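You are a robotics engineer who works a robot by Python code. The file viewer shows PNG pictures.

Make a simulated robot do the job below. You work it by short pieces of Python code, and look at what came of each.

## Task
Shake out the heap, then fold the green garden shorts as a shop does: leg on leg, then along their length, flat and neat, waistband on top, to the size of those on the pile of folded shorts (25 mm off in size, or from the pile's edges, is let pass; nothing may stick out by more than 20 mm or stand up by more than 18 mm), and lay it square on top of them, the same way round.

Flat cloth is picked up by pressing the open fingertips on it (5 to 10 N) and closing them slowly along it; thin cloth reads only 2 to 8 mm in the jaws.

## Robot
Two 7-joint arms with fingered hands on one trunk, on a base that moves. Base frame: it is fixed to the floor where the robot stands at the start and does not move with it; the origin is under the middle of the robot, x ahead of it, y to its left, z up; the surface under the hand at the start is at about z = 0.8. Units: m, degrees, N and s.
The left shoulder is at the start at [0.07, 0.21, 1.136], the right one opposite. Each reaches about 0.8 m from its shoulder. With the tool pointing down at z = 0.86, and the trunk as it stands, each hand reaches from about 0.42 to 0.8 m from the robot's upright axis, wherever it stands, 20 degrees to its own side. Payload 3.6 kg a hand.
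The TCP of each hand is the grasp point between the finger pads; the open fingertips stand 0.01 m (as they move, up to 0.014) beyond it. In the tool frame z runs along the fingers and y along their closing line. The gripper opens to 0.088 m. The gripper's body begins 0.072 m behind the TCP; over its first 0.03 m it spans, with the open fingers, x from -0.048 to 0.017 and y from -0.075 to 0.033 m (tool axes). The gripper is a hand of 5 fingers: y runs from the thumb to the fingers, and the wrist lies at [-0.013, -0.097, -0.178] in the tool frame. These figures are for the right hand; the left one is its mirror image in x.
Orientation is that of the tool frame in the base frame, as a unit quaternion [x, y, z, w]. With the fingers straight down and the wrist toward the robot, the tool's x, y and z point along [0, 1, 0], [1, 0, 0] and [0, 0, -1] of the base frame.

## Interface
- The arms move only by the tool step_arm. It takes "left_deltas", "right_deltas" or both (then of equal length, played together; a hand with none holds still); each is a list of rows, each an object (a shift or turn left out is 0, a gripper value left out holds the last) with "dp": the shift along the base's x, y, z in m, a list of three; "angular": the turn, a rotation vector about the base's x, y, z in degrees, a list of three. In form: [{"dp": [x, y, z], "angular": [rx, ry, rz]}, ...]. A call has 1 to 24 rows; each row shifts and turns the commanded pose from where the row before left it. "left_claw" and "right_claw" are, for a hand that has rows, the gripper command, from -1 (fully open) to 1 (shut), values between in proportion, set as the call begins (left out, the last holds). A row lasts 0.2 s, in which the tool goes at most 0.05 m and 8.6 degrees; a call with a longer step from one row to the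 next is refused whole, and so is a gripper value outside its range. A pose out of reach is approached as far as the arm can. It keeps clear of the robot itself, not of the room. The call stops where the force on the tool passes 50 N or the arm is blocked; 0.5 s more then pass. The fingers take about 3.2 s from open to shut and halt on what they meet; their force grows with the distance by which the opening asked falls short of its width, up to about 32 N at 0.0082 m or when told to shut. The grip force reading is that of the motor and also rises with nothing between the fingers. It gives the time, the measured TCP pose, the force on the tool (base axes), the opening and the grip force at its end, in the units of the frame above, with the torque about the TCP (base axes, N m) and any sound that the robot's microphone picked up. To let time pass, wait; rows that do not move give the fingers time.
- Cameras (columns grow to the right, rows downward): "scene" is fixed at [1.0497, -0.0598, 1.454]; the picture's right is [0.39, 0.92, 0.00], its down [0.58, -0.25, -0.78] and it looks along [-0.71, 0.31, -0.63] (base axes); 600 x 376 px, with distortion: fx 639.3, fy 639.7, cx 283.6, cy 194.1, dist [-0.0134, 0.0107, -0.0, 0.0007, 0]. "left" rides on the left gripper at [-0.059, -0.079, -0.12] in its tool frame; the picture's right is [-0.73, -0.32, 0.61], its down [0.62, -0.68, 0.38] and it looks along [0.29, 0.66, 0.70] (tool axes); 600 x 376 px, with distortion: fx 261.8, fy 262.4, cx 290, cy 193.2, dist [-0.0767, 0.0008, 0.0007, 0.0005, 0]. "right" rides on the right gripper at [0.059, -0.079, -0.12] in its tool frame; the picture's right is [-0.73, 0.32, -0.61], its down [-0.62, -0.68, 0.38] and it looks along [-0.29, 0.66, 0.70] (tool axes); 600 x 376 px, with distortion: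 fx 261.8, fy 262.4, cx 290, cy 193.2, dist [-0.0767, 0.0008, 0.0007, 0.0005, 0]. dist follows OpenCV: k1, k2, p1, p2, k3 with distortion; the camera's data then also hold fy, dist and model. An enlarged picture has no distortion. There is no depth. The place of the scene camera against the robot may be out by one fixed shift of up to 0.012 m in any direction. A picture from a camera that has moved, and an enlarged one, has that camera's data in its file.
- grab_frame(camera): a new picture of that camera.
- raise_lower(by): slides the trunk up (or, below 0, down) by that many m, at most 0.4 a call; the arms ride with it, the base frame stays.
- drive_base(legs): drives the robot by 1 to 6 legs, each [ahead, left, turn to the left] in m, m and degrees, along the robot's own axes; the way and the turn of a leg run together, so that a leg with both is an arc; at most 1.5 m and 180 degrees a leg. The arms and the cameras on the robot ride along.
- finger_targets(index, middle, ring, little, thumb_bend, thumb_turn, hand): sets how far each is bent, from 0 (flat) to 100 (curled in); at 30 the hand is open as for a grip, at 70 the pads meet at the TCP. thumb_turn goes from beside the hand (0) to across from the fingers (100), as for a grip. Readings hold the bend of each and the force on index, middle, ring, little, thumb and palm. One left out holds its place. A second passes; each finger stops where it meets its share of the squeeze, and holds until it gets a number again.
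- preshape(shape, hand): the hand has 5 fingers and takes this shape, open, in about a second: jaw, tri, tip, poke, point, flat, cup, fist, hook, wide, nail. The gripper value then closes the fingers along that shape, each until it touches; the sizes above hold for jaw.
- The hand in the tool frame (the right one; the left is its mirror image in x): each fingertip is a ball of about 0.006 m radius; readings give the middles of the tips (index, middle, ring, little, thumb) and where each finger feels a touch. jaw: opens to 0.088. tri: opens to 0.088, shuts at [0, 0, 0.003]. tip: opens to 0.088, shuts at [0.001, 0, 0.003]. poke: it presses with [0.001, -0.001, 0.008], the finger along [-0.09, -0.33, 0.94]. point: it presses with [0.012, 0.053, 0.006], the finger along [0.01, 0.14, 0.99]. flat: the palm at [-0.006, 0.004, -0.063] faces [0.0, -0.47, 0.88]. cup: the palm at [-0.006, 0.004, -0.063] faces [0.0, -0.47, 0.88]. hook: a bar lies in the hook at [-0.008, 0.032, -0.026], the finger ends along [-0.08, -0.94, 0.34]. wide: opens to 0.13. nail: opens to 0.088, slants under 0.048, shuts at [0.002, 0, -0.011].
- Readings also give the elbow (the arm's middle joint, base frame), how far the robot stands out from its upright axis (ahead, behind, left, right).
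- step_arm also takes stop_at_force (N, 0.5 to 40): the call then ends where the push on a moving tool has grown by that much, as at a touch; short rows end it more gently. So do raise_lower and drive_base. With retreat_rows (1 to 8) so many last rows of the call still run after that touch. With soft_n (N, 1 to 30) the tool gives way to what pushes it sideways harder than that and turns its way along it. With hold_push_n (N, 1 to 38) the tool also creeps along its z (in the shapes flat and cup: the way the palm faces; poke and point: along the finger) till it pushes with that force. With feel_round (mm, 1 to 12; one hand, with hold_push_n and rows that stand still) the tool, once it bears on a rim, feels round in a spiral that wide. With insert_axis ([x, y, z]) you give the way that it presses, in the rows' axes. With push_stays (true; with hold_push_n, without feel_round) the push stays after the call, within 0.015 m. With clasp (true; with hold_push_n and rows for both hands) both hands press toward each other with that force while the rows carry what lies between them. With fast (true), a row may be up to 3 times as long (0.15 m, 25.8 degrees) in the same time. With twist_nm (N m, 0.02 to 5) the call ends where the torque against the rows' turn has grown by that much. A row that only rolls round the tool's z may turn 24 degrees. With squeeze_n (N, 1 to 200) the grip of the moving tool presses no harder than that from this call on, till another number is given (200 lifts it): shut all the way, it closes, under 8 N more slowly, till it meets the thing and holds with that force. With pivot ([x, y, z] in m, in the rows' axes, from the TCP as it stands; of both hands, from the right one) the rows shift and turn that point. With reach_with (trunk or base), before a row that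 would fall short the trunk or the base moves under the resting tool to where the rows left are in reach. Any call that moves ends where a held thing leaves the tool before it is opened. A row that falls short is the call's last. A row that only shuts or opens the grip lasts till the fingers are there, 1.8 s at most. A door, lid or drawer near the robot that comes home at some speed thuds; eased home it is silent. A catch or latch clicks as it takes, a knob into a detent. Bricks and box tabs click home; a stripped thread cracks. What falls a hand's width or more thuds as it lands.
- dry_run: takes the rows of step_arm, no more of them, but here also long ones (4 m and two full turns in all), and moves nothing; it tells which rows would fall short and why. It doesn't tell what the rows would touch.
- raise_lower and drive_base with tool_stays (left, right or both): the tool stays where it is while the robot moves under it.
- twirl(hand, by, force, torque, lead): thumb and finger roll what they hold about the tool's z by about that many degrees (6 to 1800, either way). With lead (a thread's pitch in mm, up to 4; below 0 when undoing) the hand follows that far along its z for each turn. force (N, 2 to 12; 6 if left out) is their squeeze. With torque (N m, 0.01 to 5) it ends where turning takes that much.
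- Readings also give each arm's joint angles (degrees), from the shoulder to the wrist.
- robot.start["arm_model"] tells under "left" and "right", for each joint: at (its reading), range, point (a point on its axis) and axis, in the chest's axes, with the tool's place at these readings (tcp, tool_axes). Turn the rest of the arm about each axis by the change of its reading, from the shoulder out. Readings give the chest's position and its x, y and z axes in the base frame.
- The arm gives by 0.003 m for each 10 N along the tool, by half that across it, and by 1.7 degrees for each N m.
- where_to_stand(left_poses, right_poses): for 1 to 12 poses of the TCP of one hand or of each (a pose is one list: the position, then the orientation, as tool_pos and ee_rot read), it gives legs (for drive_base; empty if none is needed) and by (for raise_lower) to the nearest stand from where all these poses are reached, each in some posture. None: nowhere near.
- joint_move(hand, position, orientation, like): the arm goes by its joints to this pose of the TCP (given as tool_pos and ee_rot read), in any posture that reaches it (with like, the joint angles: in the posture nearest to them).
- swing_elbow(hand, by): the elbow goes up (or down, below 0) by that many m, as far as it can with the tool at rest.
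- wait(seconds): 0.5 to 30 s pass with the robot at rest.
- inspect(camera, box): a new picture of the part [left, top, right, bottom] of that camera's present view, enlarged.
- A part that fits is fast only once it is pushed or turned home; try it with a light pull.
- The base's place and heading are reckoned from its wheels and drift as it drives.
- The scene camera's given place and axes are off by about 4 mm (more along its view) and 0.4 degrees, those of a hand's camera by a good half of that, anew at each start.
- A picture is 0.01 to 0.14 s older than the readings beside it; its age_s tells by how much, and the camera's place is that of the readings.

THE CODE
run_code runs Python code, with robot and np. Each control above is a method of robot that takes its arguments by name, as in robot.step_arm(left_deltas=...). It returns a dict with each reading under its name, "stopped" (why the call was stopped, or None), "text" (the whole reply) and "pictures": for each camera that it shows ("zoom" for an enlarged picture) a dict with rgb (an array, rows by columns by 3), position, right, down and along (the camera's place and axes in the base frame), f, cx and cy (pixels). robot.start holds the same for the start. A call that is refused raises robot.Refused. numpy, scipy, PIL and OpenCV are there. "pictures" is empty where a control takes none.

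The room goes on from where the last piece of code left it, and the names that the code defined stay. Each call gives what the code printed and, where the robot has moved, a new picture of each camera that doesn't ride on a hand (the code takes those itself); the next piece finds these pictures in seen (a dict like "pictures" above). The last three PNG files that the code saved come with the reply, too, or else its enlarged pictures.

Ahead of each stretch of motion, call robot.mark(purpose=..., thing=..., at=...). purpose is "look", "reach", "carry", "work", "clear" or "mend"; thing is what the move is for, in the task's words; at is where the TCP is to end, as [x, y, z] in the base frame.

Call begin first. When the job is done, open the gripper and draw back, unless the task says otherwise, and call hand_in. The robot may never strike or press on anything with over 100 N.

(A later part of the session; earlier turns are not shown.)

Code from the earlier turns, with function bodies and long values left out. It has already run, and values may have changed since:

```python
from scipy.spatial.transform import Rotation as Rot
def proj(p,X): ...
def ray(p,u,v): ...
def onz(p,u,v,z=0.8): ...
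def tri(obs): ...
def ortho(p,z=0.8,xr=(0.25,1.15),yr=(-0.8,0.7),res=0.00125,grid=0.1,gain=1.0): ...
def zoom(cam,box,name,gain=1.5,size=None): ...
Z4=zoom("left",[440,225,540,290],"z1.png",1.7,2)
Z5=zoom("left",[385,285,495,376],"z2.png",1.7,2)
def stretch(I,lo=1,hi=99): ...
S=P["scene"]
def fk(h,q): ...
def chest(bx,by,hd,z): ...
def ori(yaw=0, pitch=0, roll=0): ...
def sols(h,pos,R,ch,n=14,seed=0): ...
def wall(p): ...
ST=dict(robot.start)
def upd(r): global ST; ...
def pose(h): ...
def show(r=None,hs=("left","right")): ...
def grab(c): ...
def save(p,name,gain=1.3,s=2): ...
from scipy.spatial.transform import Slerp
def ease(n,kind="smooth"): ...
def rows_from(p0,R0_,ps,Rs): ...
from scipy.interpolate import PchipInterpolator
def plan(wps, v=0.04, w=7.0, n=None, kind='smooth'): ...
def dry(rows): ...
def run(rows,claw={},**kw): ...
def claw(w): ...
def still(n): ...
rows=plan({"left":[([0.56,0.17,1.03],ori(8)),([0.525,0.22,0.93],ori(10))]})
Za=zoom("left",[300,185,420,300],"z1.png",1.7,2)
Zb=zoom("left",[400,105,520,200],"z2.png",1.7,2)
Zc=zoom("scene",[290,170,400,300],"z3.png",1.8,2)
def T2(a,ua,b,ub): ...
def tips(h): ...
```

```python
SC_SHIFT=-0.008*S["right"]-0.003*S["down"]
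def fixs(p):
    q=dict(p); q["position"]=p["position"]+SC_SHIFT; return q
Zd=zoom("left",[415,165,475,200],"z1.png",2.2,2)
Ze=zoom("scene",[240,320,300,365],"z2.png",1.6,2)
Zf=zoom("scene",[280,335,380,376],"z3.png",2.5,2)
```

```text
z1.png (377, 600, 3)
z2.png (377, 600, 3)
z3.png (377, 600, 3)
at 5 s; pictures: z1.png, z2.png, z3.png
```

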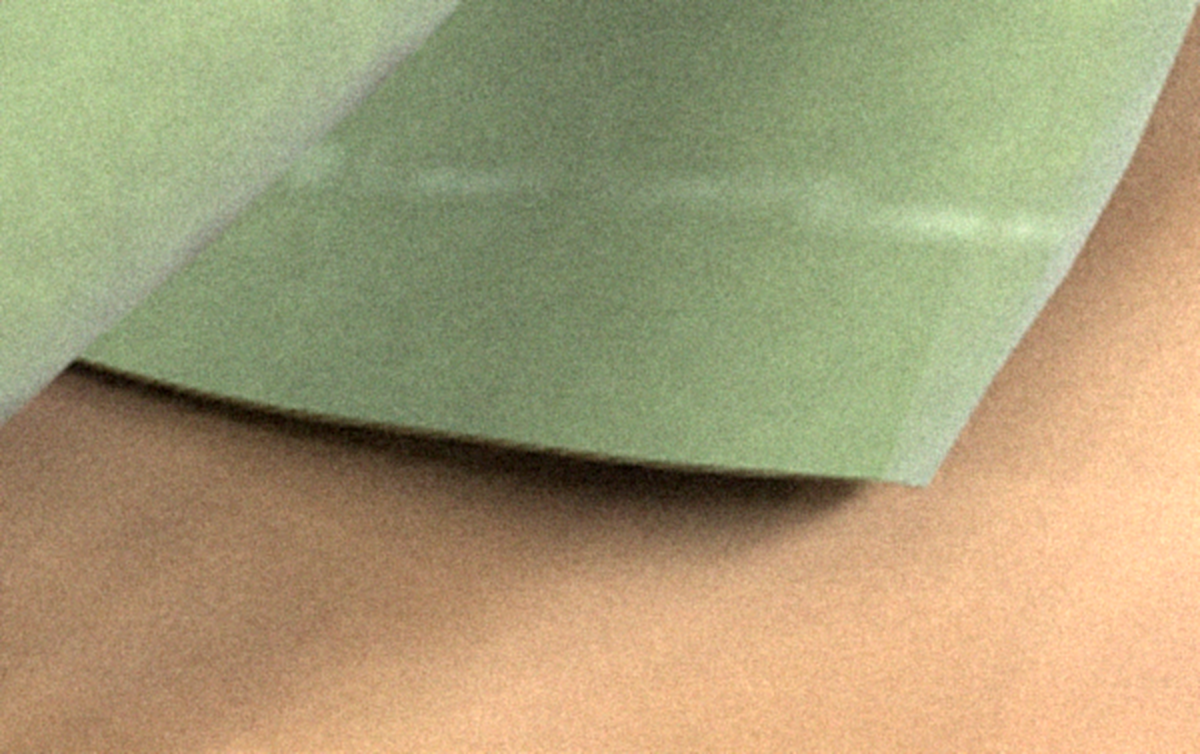

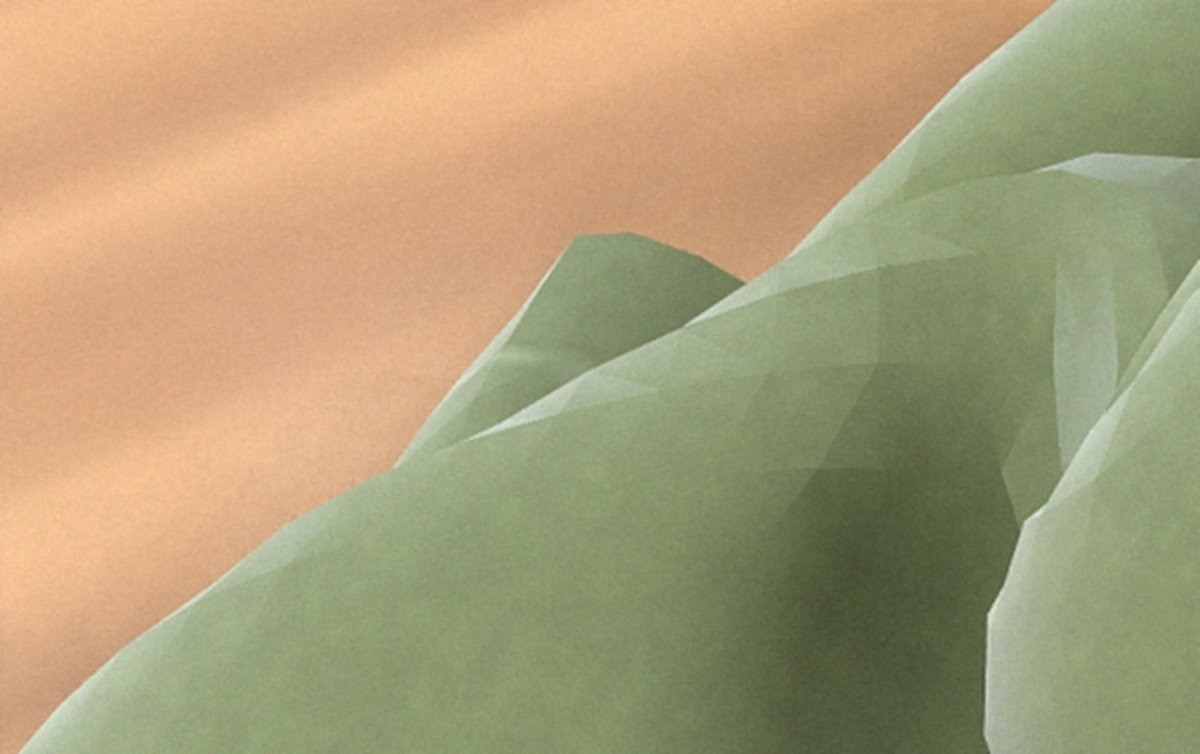

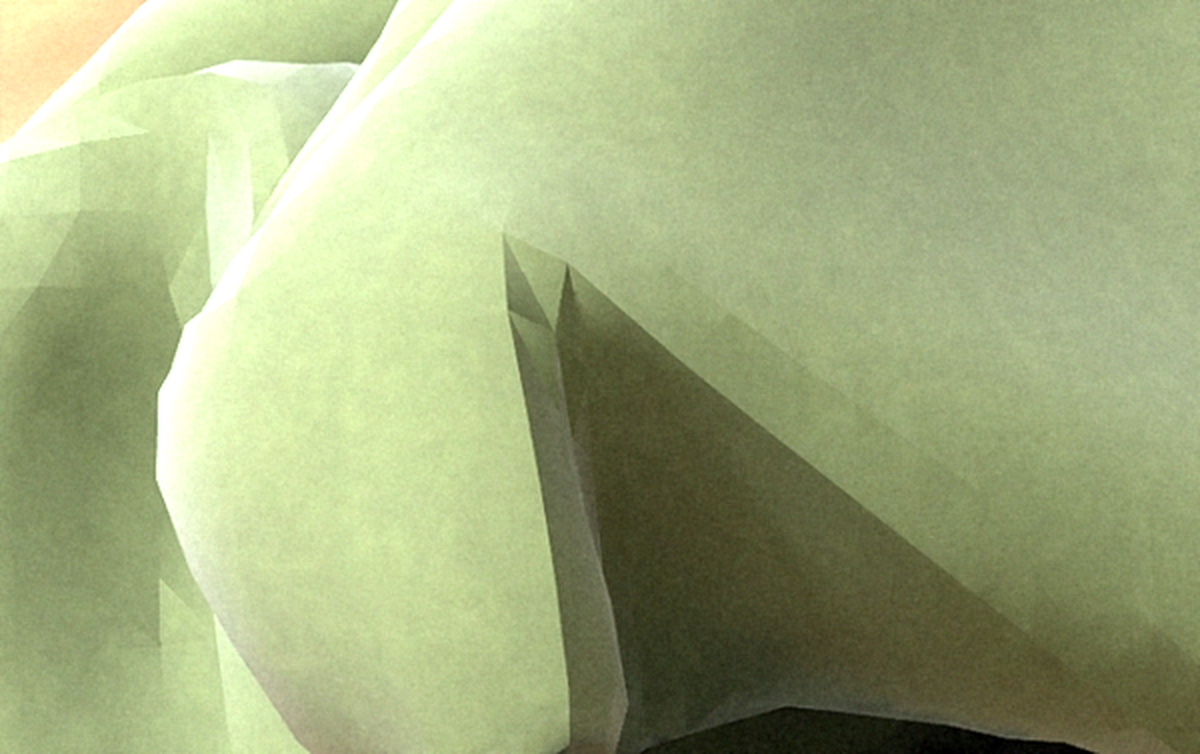

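```python
robot.mark(purpose="reach",thing="waistband of the green garden shorts",at=[0.521,0.221,0.812])
rows=plan({"left":[([0.521,0.221,0.83],ori(10))]},v=0.03)
run(rows,{"left":claw(0.05)}); show(hs=["left"])
r=run({"left":[{"dp":[0,0,-0.005]}]*6},stop_at_force=5); show(hs=["left"]); print(tips("left"))
L3=grab("left"); save(L3,"a.png",1.6)
```

```text
>> ["left joints allow a turn about the tool's z of: [20.0, -100.0]"]
t 6.8 stopped None base [0.0207, -0.1648, 0.0] chest z 1.1359
  left [0.521  0.2207 0.8301] ypr [10.1  0.2  0.1] F [0.0, -0.1, 1.0] w 0.0502 g 0.0 ff [0.0, 0.0, 0.1, 0.0, 0.0, 0.1]
     q [97.9, 76.5, -123.1, 109.5, 44.8, -43.6, 67.2] elbow [0.186, 0.339, 1.133] wall 0.154
STOPPED stopped in row 5 (left hand): the force on the tool changed by as much as was asked; the commanded pose now lies on the row's line, as far along as the tool got
  >> ["left joints allow a turn about the tool's z of: [20.0, -110.0]", "stopped in row 5 (left hand): the force on the tool changed by as much as was asked; the commanded pose now lies on the row's line, as far along as the tool got"]
t 8.4 stopped stopped in row 5 (left hand): the force on the tool changed by as much as was asked; the commanded pose now lies on the row's line, as far along as the tool got base [0.0207, -0.1648, 0.0] chest z 1.1358
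  left [0.522  0.221  0.8164] ypr [10.1  0.4  0.2] F [-1.0, -0.5, 3.1] w 0.0502 g 0.1 ff [0.0, 0.1, 0.1, 0.0, 0.0, 0.1]
     q [95.1, 75.5, -122.7, 108.3, 42.0, -42.0, 69.6] elbow [0.191, 0.337, 1.129] wall 0.156
[[0.552  0.2212 0.8127]
 [0.5494 0.2353 0.8136]
 [0.5499 0.2491 0.8165]
 [0.5481 0.2617 0.8271]
 [0.4905 0.2153 0.8135]]
at 9 s; pictures: scene, a.png
```

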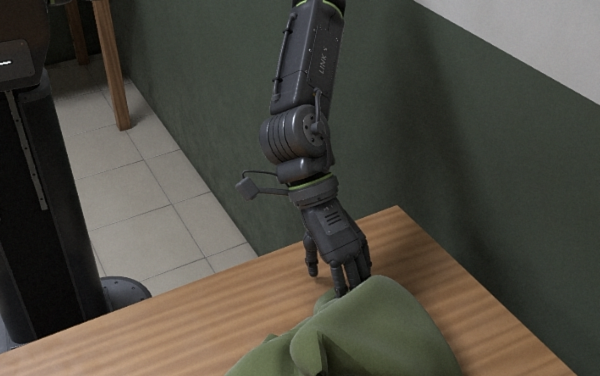

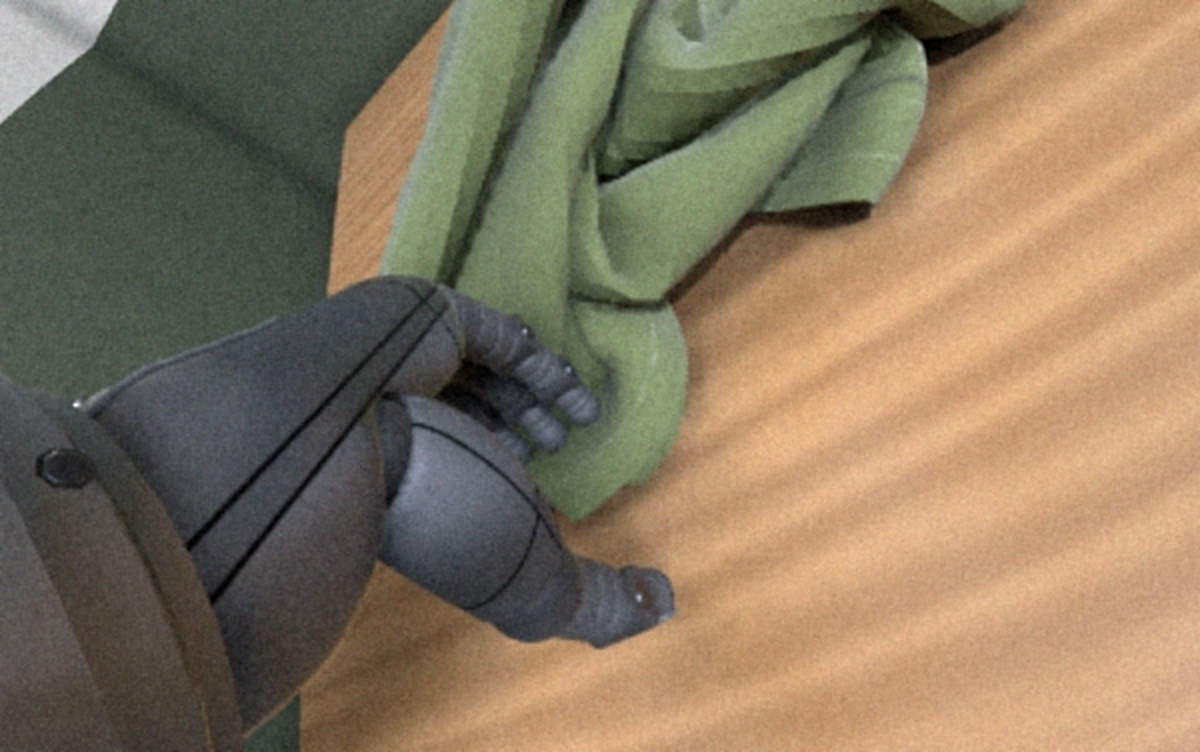

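```python
r=run({"left":still(4)},hold_push_n=7); show(hs=["left"]); print(tips("left"))
r=run({"left":still(10)},{"left":1},hold_push_n=7); show(hs=["left"]); print(tips("left")); print(r["text"])
L3=grab("left"); save(L3,"a.png",1.6)
zoom("left",[240,140,400,320],"z1.png",1.7,2);
```

```text
>> ["left joints allow a turn about the tool's z of: [20.0, -110.0]"]
t 10.2 stopped None base [0.0207, -0.1648, 0.0] chest z 1.1359
  left [0.5217 0.2203 0.815 ] ypr [10.   0.5  0.3] F [-0.5, 0.0, 5.0] w 0.0501 g 0.1 ff [0.0, 0.0, 0.0, 0.1, 0.0, 0.0]
     q [94.7, 75.3, -122.6, 108.1, 41.6, -41.8, 70.0] elbow [0.192, 0.337, 1.129] wall 0.156
[[0.553  0.2206 0.8123]
 [0.551  0.2358 0.8125]
 [0.5497 0.2484 0.8152]
 [0.5479 0.2609 0.8258]
 [0.4902 0.2147 0.812 ]]
  >> ["left joints allow a turn about the tool's z of: [20.0, -110.0]"]
t 14.7 stopped None base [0.0207, -0.1648, 0.0] chest z 1.1359
  left [0.5218 0.2209 0.815 ] ypr [10.1  0.4  0.3] F [-0.4, 1.3, 7.1] w 0.0 g 32.1 ff [0.0, 0.0, 0.0, 0.1, 0.0, 0.1]
     q [94.7, 75.3, -122.6, 108.0, 42.0, -41.9, 69.8] elbow [0.192, 0.337, 1.129] wall 0.156
[[0.5192 0.2149 0.8122]
 [0.5292 0.2276 0.8106]
 [0.5169 0.2429 0.815 ]
 [0.5149 0.2565 0.8241]
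 [0.5203 0.2215 0.8138]]
t: 14.7
left_tool_pos: [0.5218, 0.2209, 0.815]
left_ee_rot: [0.642, 0.767, 0.004, 0.0]
left_contact_force: [-0.4, 1.3, 7.1]
left_mean force: [-0.37, 1.08, 7.26]
left_moment: [0.05, -0.08, -0.01]
left_width: 0.0
left_gripper_force: 32.1
left_shape: jaw
left_bend: [72.0, 66.0, 72.0, 72.0, 70.0, 100.0]
left_finger forces: [0.0, 0.0, 0.0, 0.1, 0.0, 0.1]
left_fingertips: [[-0.0055, -0.0036, 0.0027], [0.0053, 0.0084, 0.0045], [0.0225, -0.001, 0.0001], [0.0363, -0.0005, -0.0089], [0.0009, -0.0014, 0.0012]]
left_joint angles: [94.7, 75.3, -122.6, 108.0, 42.0, -41.9, 69.8]
left_elbow: [0.192, 0.337, 1.129]
right_tool_pos: [0.5747, -0.2798, 1.0887]
right_ee_rot: [0.708, 0.706, -0.001, -0.001]
right_contact_force: [-0.1, -0.5, 0.1]
right_mean force: [0.04, -0.33, 0.06]
right_moment: [0.05, -0.02, 0.03]
right_width: 0.0877
right_gripper_force: 0.0
right_shape: jaw
right_bend: [30.0, 30.0, 30.0, 30.0, 30.0, 97.0]
right_finger forces: [0.1, 0.1, 0.0, 0.1, 0.1, 0.0]
right_fingertips: [[0.0045, 0.05, 0.002], [-0.01, 0.0498, 0.0032], [-0.0228, 0.0501, -0.0007], [-0.0359, 0.0481, -0.016], [-0.0003, -0.0491, 0.0008]]
right_joint angles: [126.4, 35.7, -112.9, 103.2, -96.0, 67.6, -111.2]
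right_elbow: [0.308, -0.532, 1.284]
left joints allow a turn about the tool's z of: [20.0, -110.0]
trunk travel left (down, up): [-0.672, 0.268]
robot x, y, heading: [0.0207, -0.1648, 0.0]
stands out: [0.62, 0.27, 0.57, 0.44]
chest position: [0.0209, -0.1634, 1.1359]
chest axes: [[1.0, -0.0015, -0.0017], [0.0015, 1.0, -0.0004], [0.0017, 0.0004, 1.0]]
z1.png (377, 600, 3)
at 15 s; pictures: scene, a.png, z1.png
```

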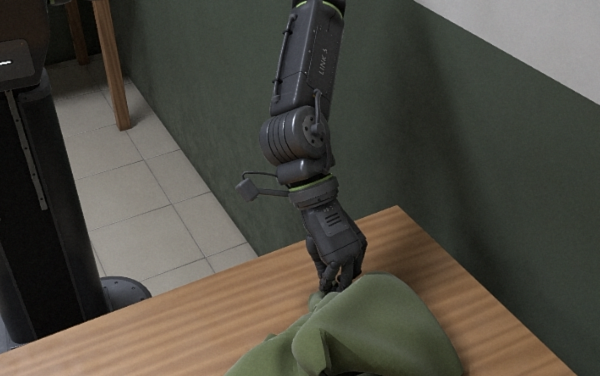

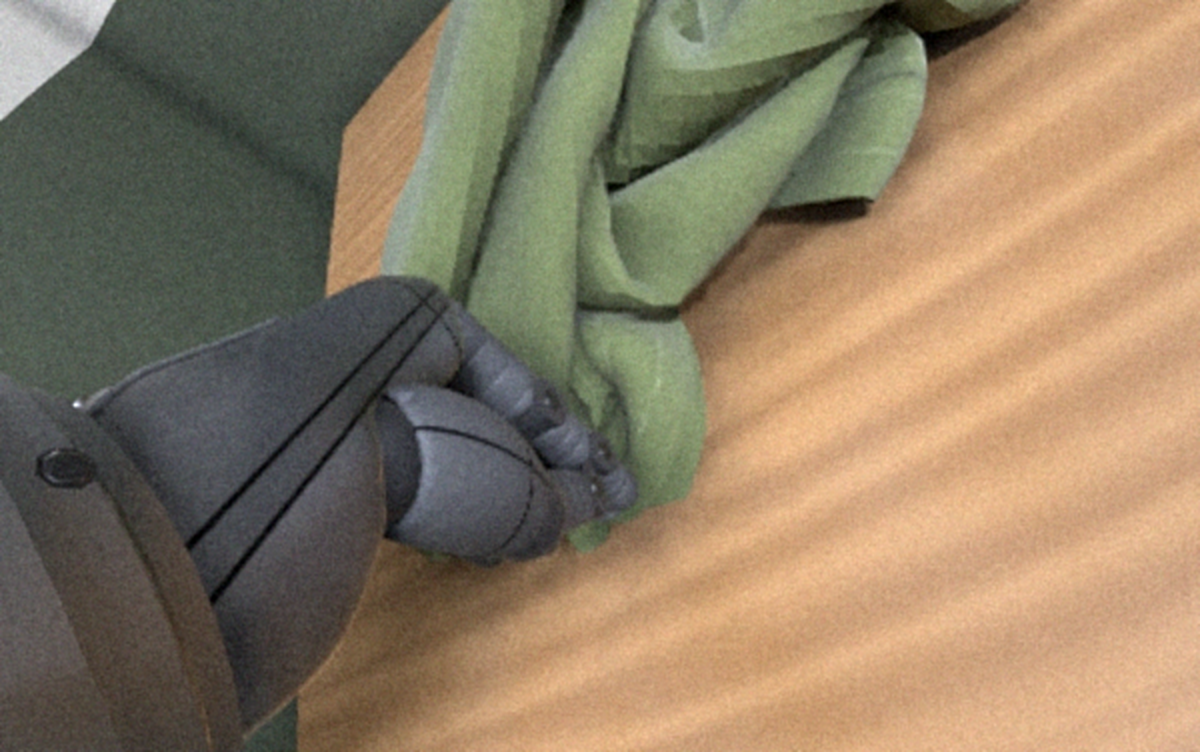

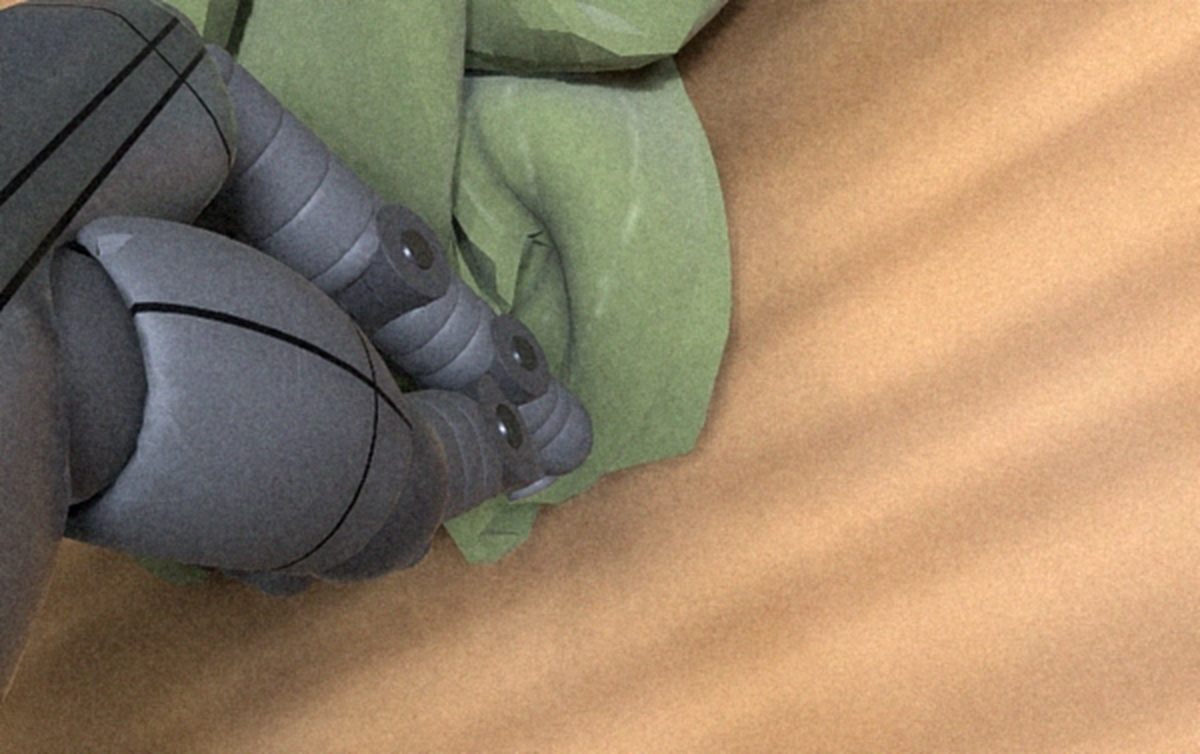

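```python
robot.mark(purpose="work",thing="lift the green garden shorts out of the heap",at=[0.522,0.221,0.865])
r=run({"left":[{"dp":[0,0,d]} for d in (0.008,0.012,0.015,0.015)]}); show(hs=["left"]); print(ST["left_fingertips"])
L3=grab("left"); save(L3,"a.png",1.6)
zoom("left",[240,140,400,320],"z1.png",1.7,2);
```

```text
>> ["left joints allow a turn about the tool's z of: [110.0, -90.0]"]
t 16.3 stopped None base [0.0207, -0.1648, 0.0] chest z 1.1359
  left [0.5211 0.221  0.8626] ypr [10.1  0.3  0.2] F [0.0, -0.2, -0.6] w 0.0 g 32.2 ff [0.0, 0.0, 0.0, 0.0, 0.0, 0.1]
     q [100.1, 79.0, -119.1, 112.0, 49.8, -48.2, 61.7] elbow [0.174, 0.342, 1.137] wall 0.15
[[-0.0046, -0.0046, 0.0007], [0.004, 0.0112, 0.0044], [0.0225, -0.001, 0.0001], [0.0363, -0.0005, -0.0089], [0.0034, 0.0025, 0.0004]]
z1.png (377, 600, 3)
at 17 s; pictures: scene, a.png, z1.png
```

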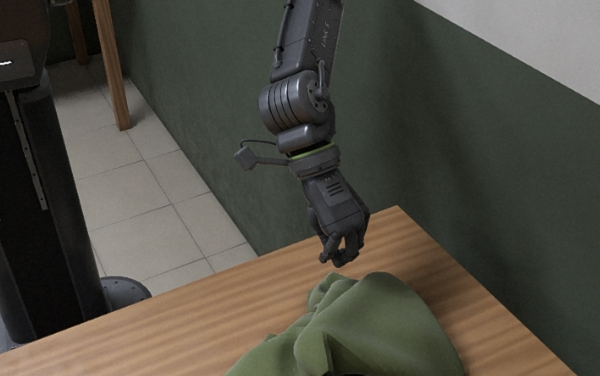

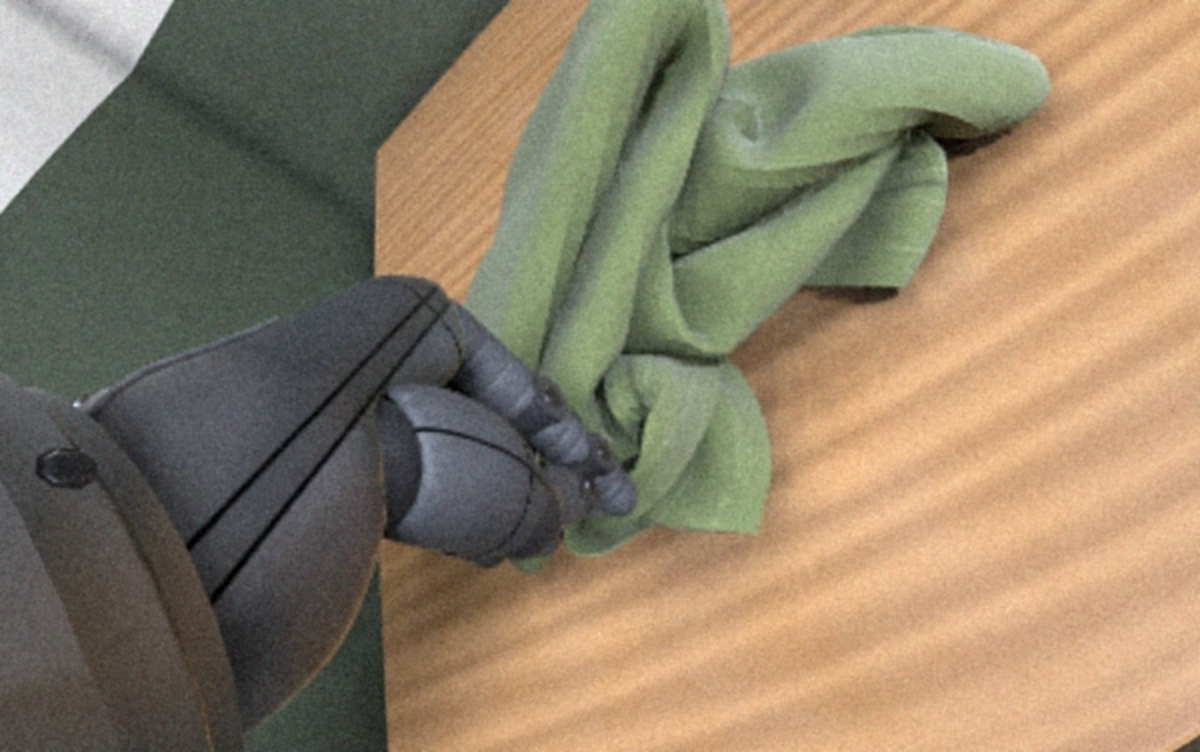

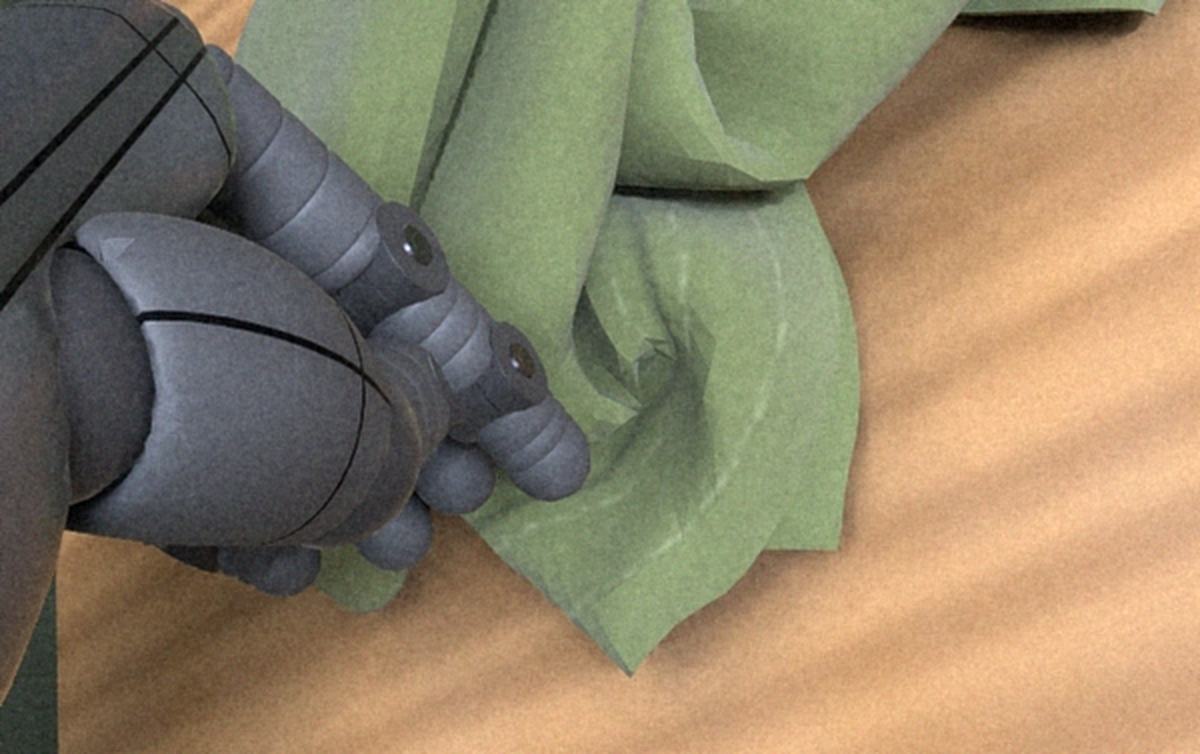

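```python
L3=grab("left"); save(L3,"a.png",1.6)
Zg=zoom("left",[270,160,410,300],"z1.png",1.7,2)
Zh=fixs(zoom("scene",[280,240,390,330],"z2.png",1.6,2))
```

```text
z1.png (377, 600, 3)
z2.png (377, 600, 3)
at 18 s; pictures: a.png, z1.png, z2.png
```

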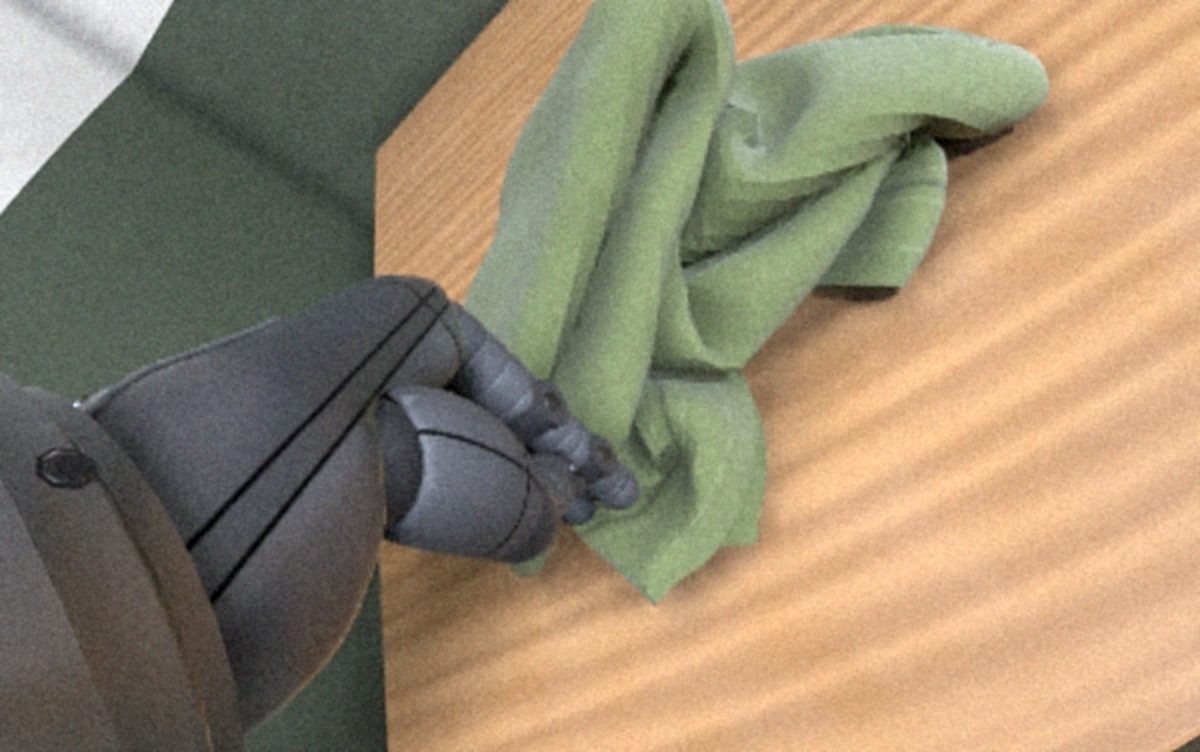

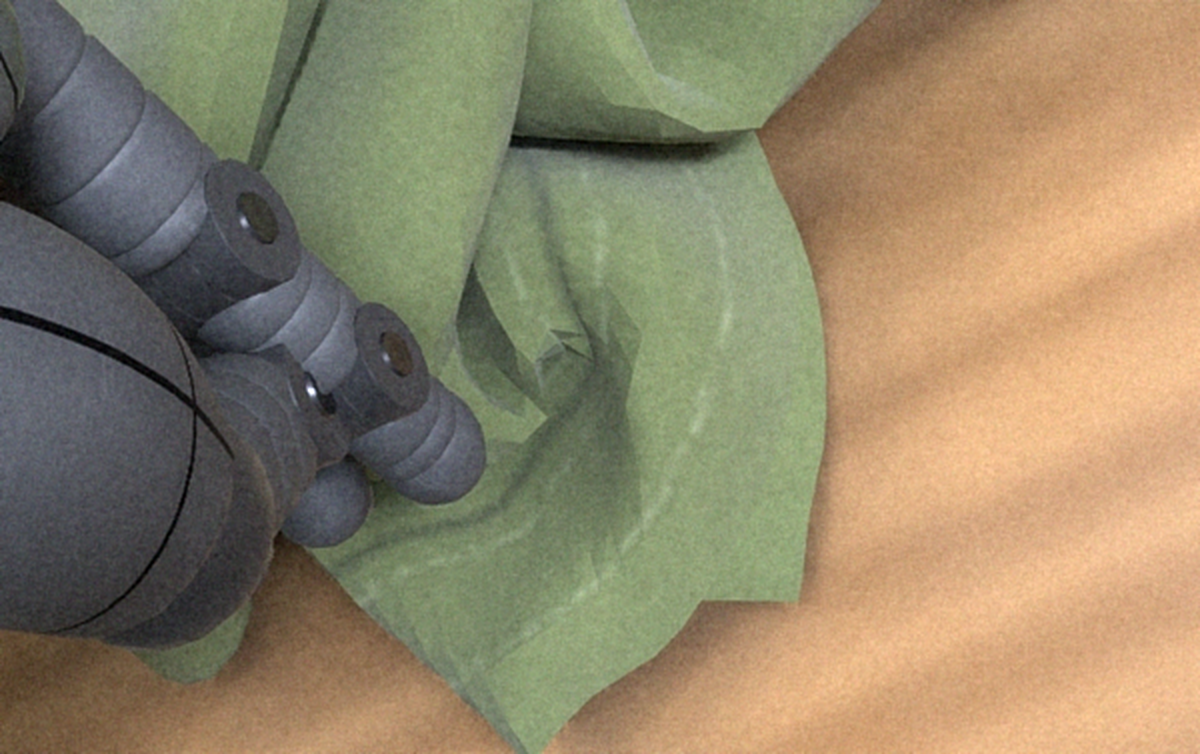

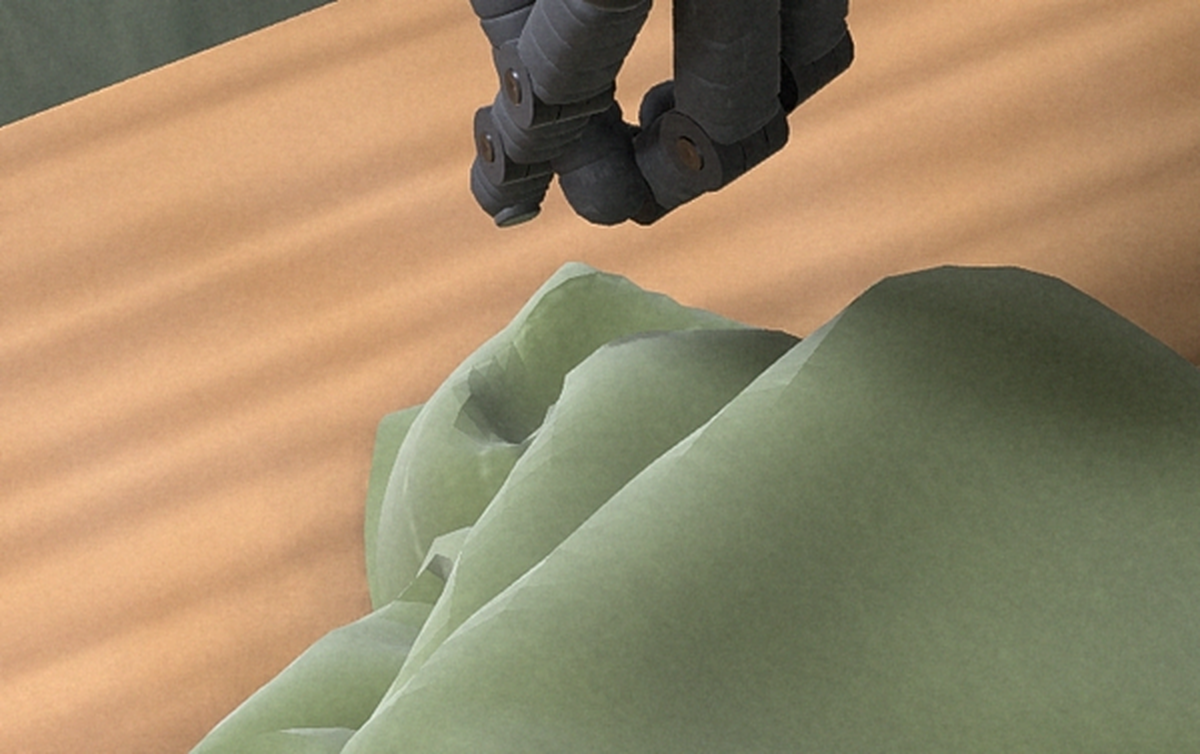

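```python
print("B",T2(Zg,(530,760),Zh,(575,262)))
print("C",T2(Zg,(798,601),Zh,(381,417)))
print("C on table",onz(Zg,798/2,601/2,0.802),onz(Zh,381/2,417/2,0.802))
print("pit",T2(Zg,(560,400),Zh,(515,440)))
print("nose",T2(Zg,(760,128),Zh,(436,540)))
for nm,uv in dict(seamL=(330,568),seamM=(500,510),rim1=(640,540),rim2=(700,400),edge=(700,601)).items():
    print(nm,[onz(Zg,uv[0]/2,uv[1]/2,z) for z in (0.805,0.82,0.835)])
ortho(Zg,z=0.815,xr=(0.47,0.62),yr=(0.14,0.30),res=0.0002,grid=0.01,gain=1.6).save("a.png")
```

```text
B (array([0.4975, 0.2414, 0.8089]), [array([-0.9,  0.3]), array([-0.4,  0.4])])
C (array([0.5066, 0.2021, 0.7974]), [array([ 0.6, -0.1]), array([ 0.6, -0.2])])
C on table [0.5053 0.2009 0.802 ] [0.5104 0.2001 0.802 ]
pit (array([0.5366, 0.2135, 0.8193]), [array([ 9.6, -2.7]), array([ 7.5, -4.5])])
nose (array([0.557 , 0.1808, 0.8265]), [array([-23.1,   6. ]), array([-18.3,   6.9])])
seamL [array([0.5367, 0.2694, 0.805 ]), array([0.5296, 0.2593, 0.82  ]), array([0.5226, 0.2491, 0.835 ])]
seamM [array([0.5329, 0.2371, 0.805 ]), array([0.5262, 0.2297, 0.82  ]), array([0.5194, 0.2222, 0.835 ])]
rim1 [array([0.52  , 0.2176, 0.805 ]), array([0.5143, 0.2118, 0.82  ]), array([0.5087, 0.206 , 0.835 ])]
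rim2 [array([0.5346, 0.2022, 0.805 ]), array([0.5277, 0.1977, 0.82  ]), array([0.5208, 0.1932, 0.835 ])]
edge [array([0.5092, 0.2124, 0.805 ]), array([0.5044, 0.207 , 0.82  ]), array([0.4997, 0.2016, 0.835 ])]
at 18 s; pictures: a.png
```

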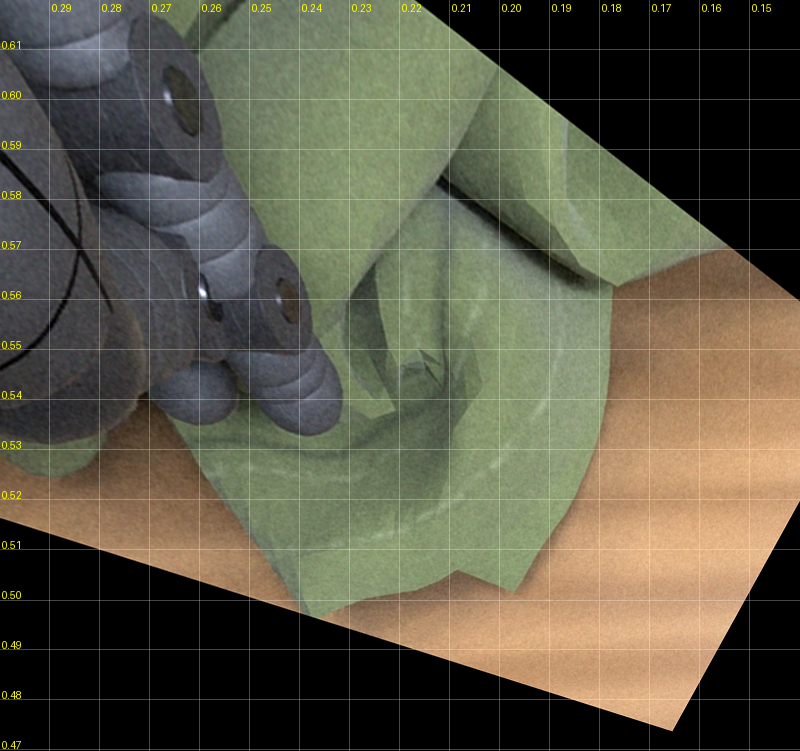

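```python
robot.mark(purpose="mend",thing="pinch the waistband's corner again",at=[0.512,0.229,0.817])
Rg=ori(10,20)
rows=plan({"left":[([0.506,0.227,0.858],ori(10,14)),([0.511,0.229,0.845],Rg)]},v=0.02,w=4)
run(rows,{"left":claw(0.042)},squeeze_n=14); show(hs=["left"]); print(tips("left"))
rows=plan({"left":[([0.511,0.229,0.826],Rg)]},v=0.012)
run(rows)
r=run({"left":[{"dp":[0,0,-0.004]}]*4},stop_at_force=3); show(hs=["left"]); print(tips("left"))
zoom("left",[240,140,400,320],"z1.png",1.7,2);
```

```text
>> ["left joints allow a turn about the tool's z of: [20.0, -50.0]"]
t 19.8 stopped None base [0.0207, -0.1648, 0.0] chest z 1.1359
  left [0.5115 0.2291 0.8444] ypr [ 9.8 19.9  0. ] F [0.3, -1.5, 0.5] w 0.0419 g 0.0 ff [0.0, 0.1, 0.0, 0.0, 0.0, 0.1]
     q [89.1, 85.3, -120.7, 119.2, 3.3, -41.5, 95.0] elbow [0.139, 0.35, 1.12] wall 0.138
[[0.5382 0.2287 0.8496]
 [0.5366 0.2434 0.851 ]
 [0.5338 0.2568 0.8533]
 [0.5284 0.2687 0.8638]
 [0.4861 0.225  0.8318]]
  >> ["left joints allow a turn about the tool's z of: [30.0, -50.0]"]
STOPPED stopped in row 4 (left hand): the force on the tool changed by as much as was asked; the commanded pose now lies on the row's line, as far along as the tool got
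  >> ["left joints allow a turn about the tool's z of: [30.0, -50.0]", "stopped in row 4 (left hand): the force on the tool changed by as much as was asked; the commanded pose now lies on the row's line, as far along as the tool got"]
t 22.5 stopped stopped in row 4 (left hand): the force on the tool changed by as much as was asked; the commanded pose now lies on the row's line, as far along as the tool got base [0.0207, -0.1648, 0.0] chest z 1.1358
  left [0.5104 0.2292 0.8199] ypr [ 9.8 19.8  0. ] F [-0.3, -1.2, 0.6] w 0.0422 g 0.0 ff [0.0, 0.1, 0.1, 0.0, 0.0, 0.0]
     q [84.9, 83.0, -121.0, 116.6, -2.9, -41.2, 101.6] elbow [0.15, 0.348, 1.115] wall 0.142
[[0.5379 0.2287 0.8259]
 [0.5355 0.2435 0.8265]
 [0.5327 0.2569 0.8288]
 [0.5273 0.2688 0.8393]
 [0.4847 0.2253 0.8087]]
z1.png (377, 600, 3)
at 22 s; pictures: scene, z1.png
```

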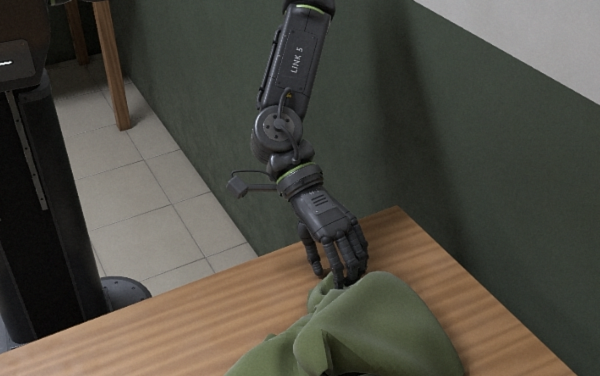

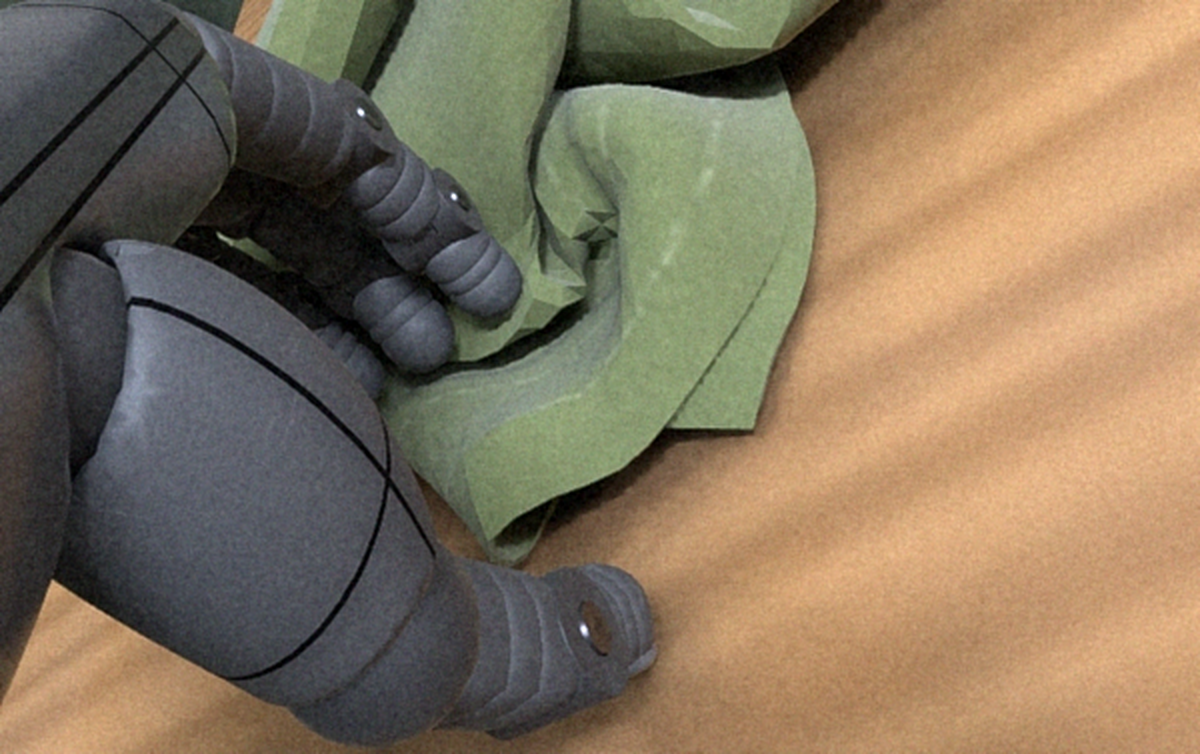

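```python
r=run({"left":[{"dp":[0,0,-0.001]},{"dp":[0,0,-0.001]},{"dp":[0,0,-0.001]},{"dp":[0,0,-0.001]}]+still(6)},{"left":1},squeeze_n=14); show(hs=["left"]); print(ST["left_fingertips"])
zoom("left",[240,140,400,320],"z1.png",1.7,2);
```

```text
>> ["left joints allow a turn about the tool's z of: [30.0, -50.0]"]
t 25.2 stopped None base [0.0207, -0.1648, 0.0] chest z 1.1359
  left [0.5106 0.2289 0.8162] ypr [ 9.8 19.9  0. ] F [0.8, -1.2, 1.0] w 0.0 g 13.9 ff [0.0, 0.1, 0.1, 0.0, 0.0, 0.0]
     q [84.2, 82.5, -121.0, 116.1, -4.0, -41.2, 102.7] elbow [0.153, 0.347, 1.115] wall 0.143
[[-0.0049, 0.0041, 0.0038], [0.0112, -0.0002, 0.0036], [0.0231, -0.0015, 0.0], [0.0346, 0.0, -0.0095], [-0.0012, -0.0076, 0.0033]]
z1.png (377, 600, 3)
at 25 s; pictures: scene, z1.png
```

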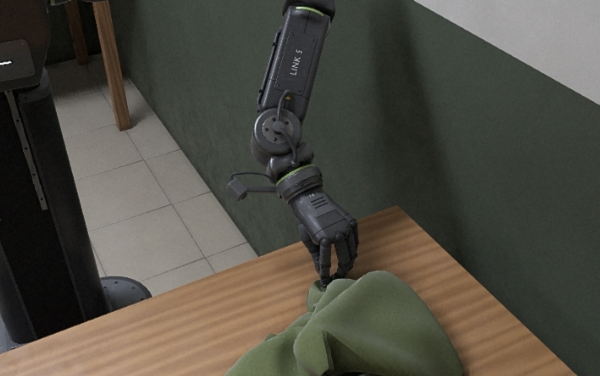

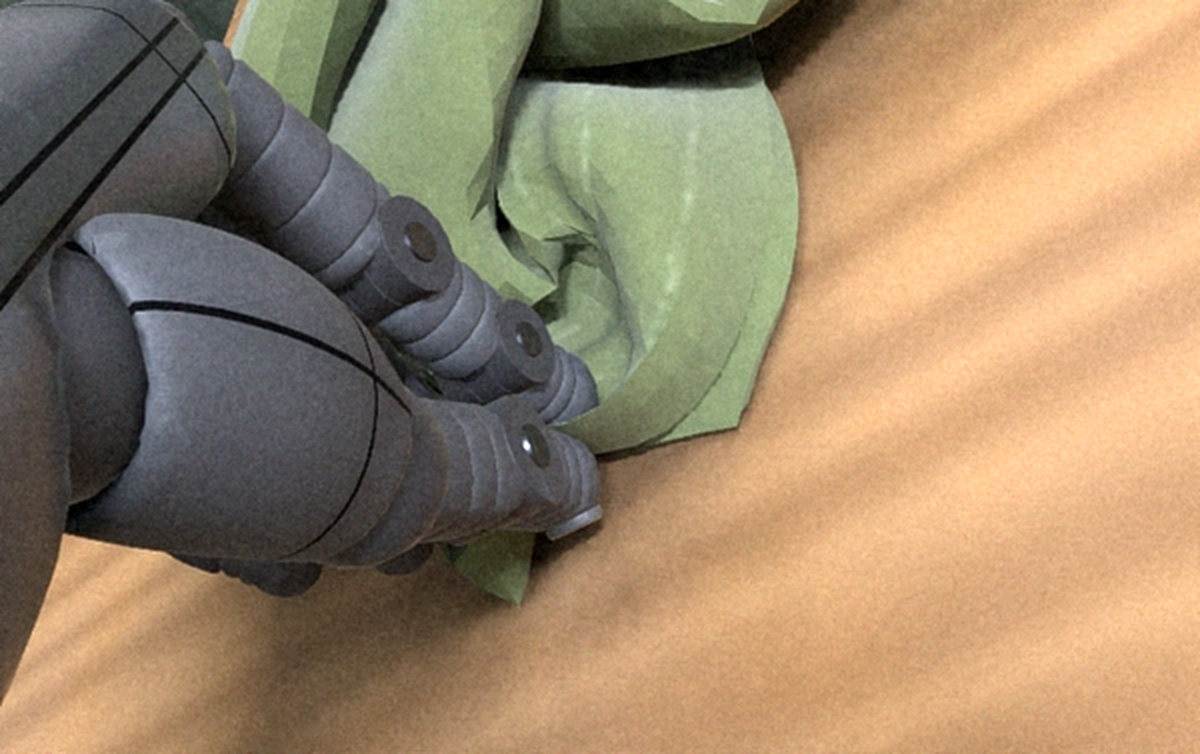

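```python
robot.mark(purpose="work",thing="lift the green garden shorts out of the heap",at=[0.53,0.2,0.94])
rows=plan({"left":[([0.512,0.227,0.85],None),([0.53,0.2,0.94],ori(8,28))]},v=0.022)
r=run(rows); show(hs=["left"]); print(ST["left_fingertips"])
save(grab("left"),"a.png",1.6)
```

```text
>> ["left joints allow a turn about the tool's z of: [30.0, -40.0]"]
t 27.6 stopped None base [0.0207, -0.1648, 0.0] chest z 1.1359
  left [0.5305 0.2003 0.9401] ypr [ 8.4 28.1 -0.2] F [0.0, -1.6, -0.4] w 0.0 g 14.6 ff [0.1, 0.0, 0.0, 0.1, 0.0, 0.0]
     q [92.5, 88.0, -110.1, 127.9, 10.0, -47.8, 86.6] elbow [0.128, 0.352, 1.128] wall 0.135
[[-0.0056, 0.003, 0.0037], [0.0114, -0.0006, 0.004], [0.0231, -0.0015, 0.0], [0.0346, 0.0, -0.0095], [-0.0013, -0.0062, 0.004]]
at 28 s; pictures: scene, a.png
```

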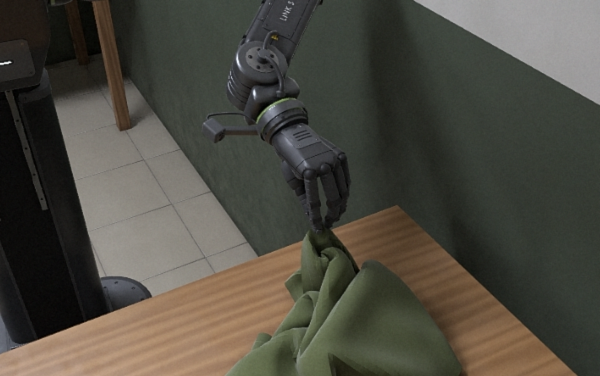

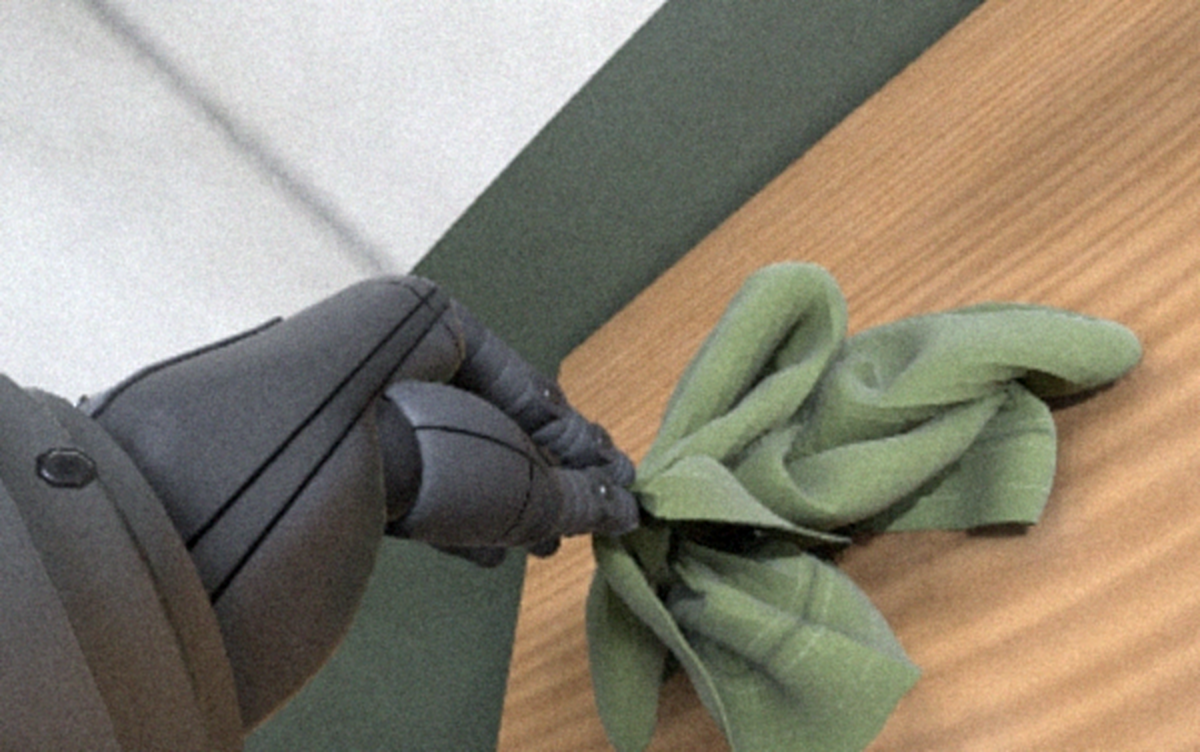

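```python
Zi=zoom("left",[280,180,560,376],"z1.png",1.8,2)
Zj=fixs(zoom("scene",[230,200,430,376],"z2.png",1.8,2))
```

```text
z1.png (377, 600, 3)
z2.png (377, 600, 3)
at 28 s; pictures: z1.png, z2.png
```

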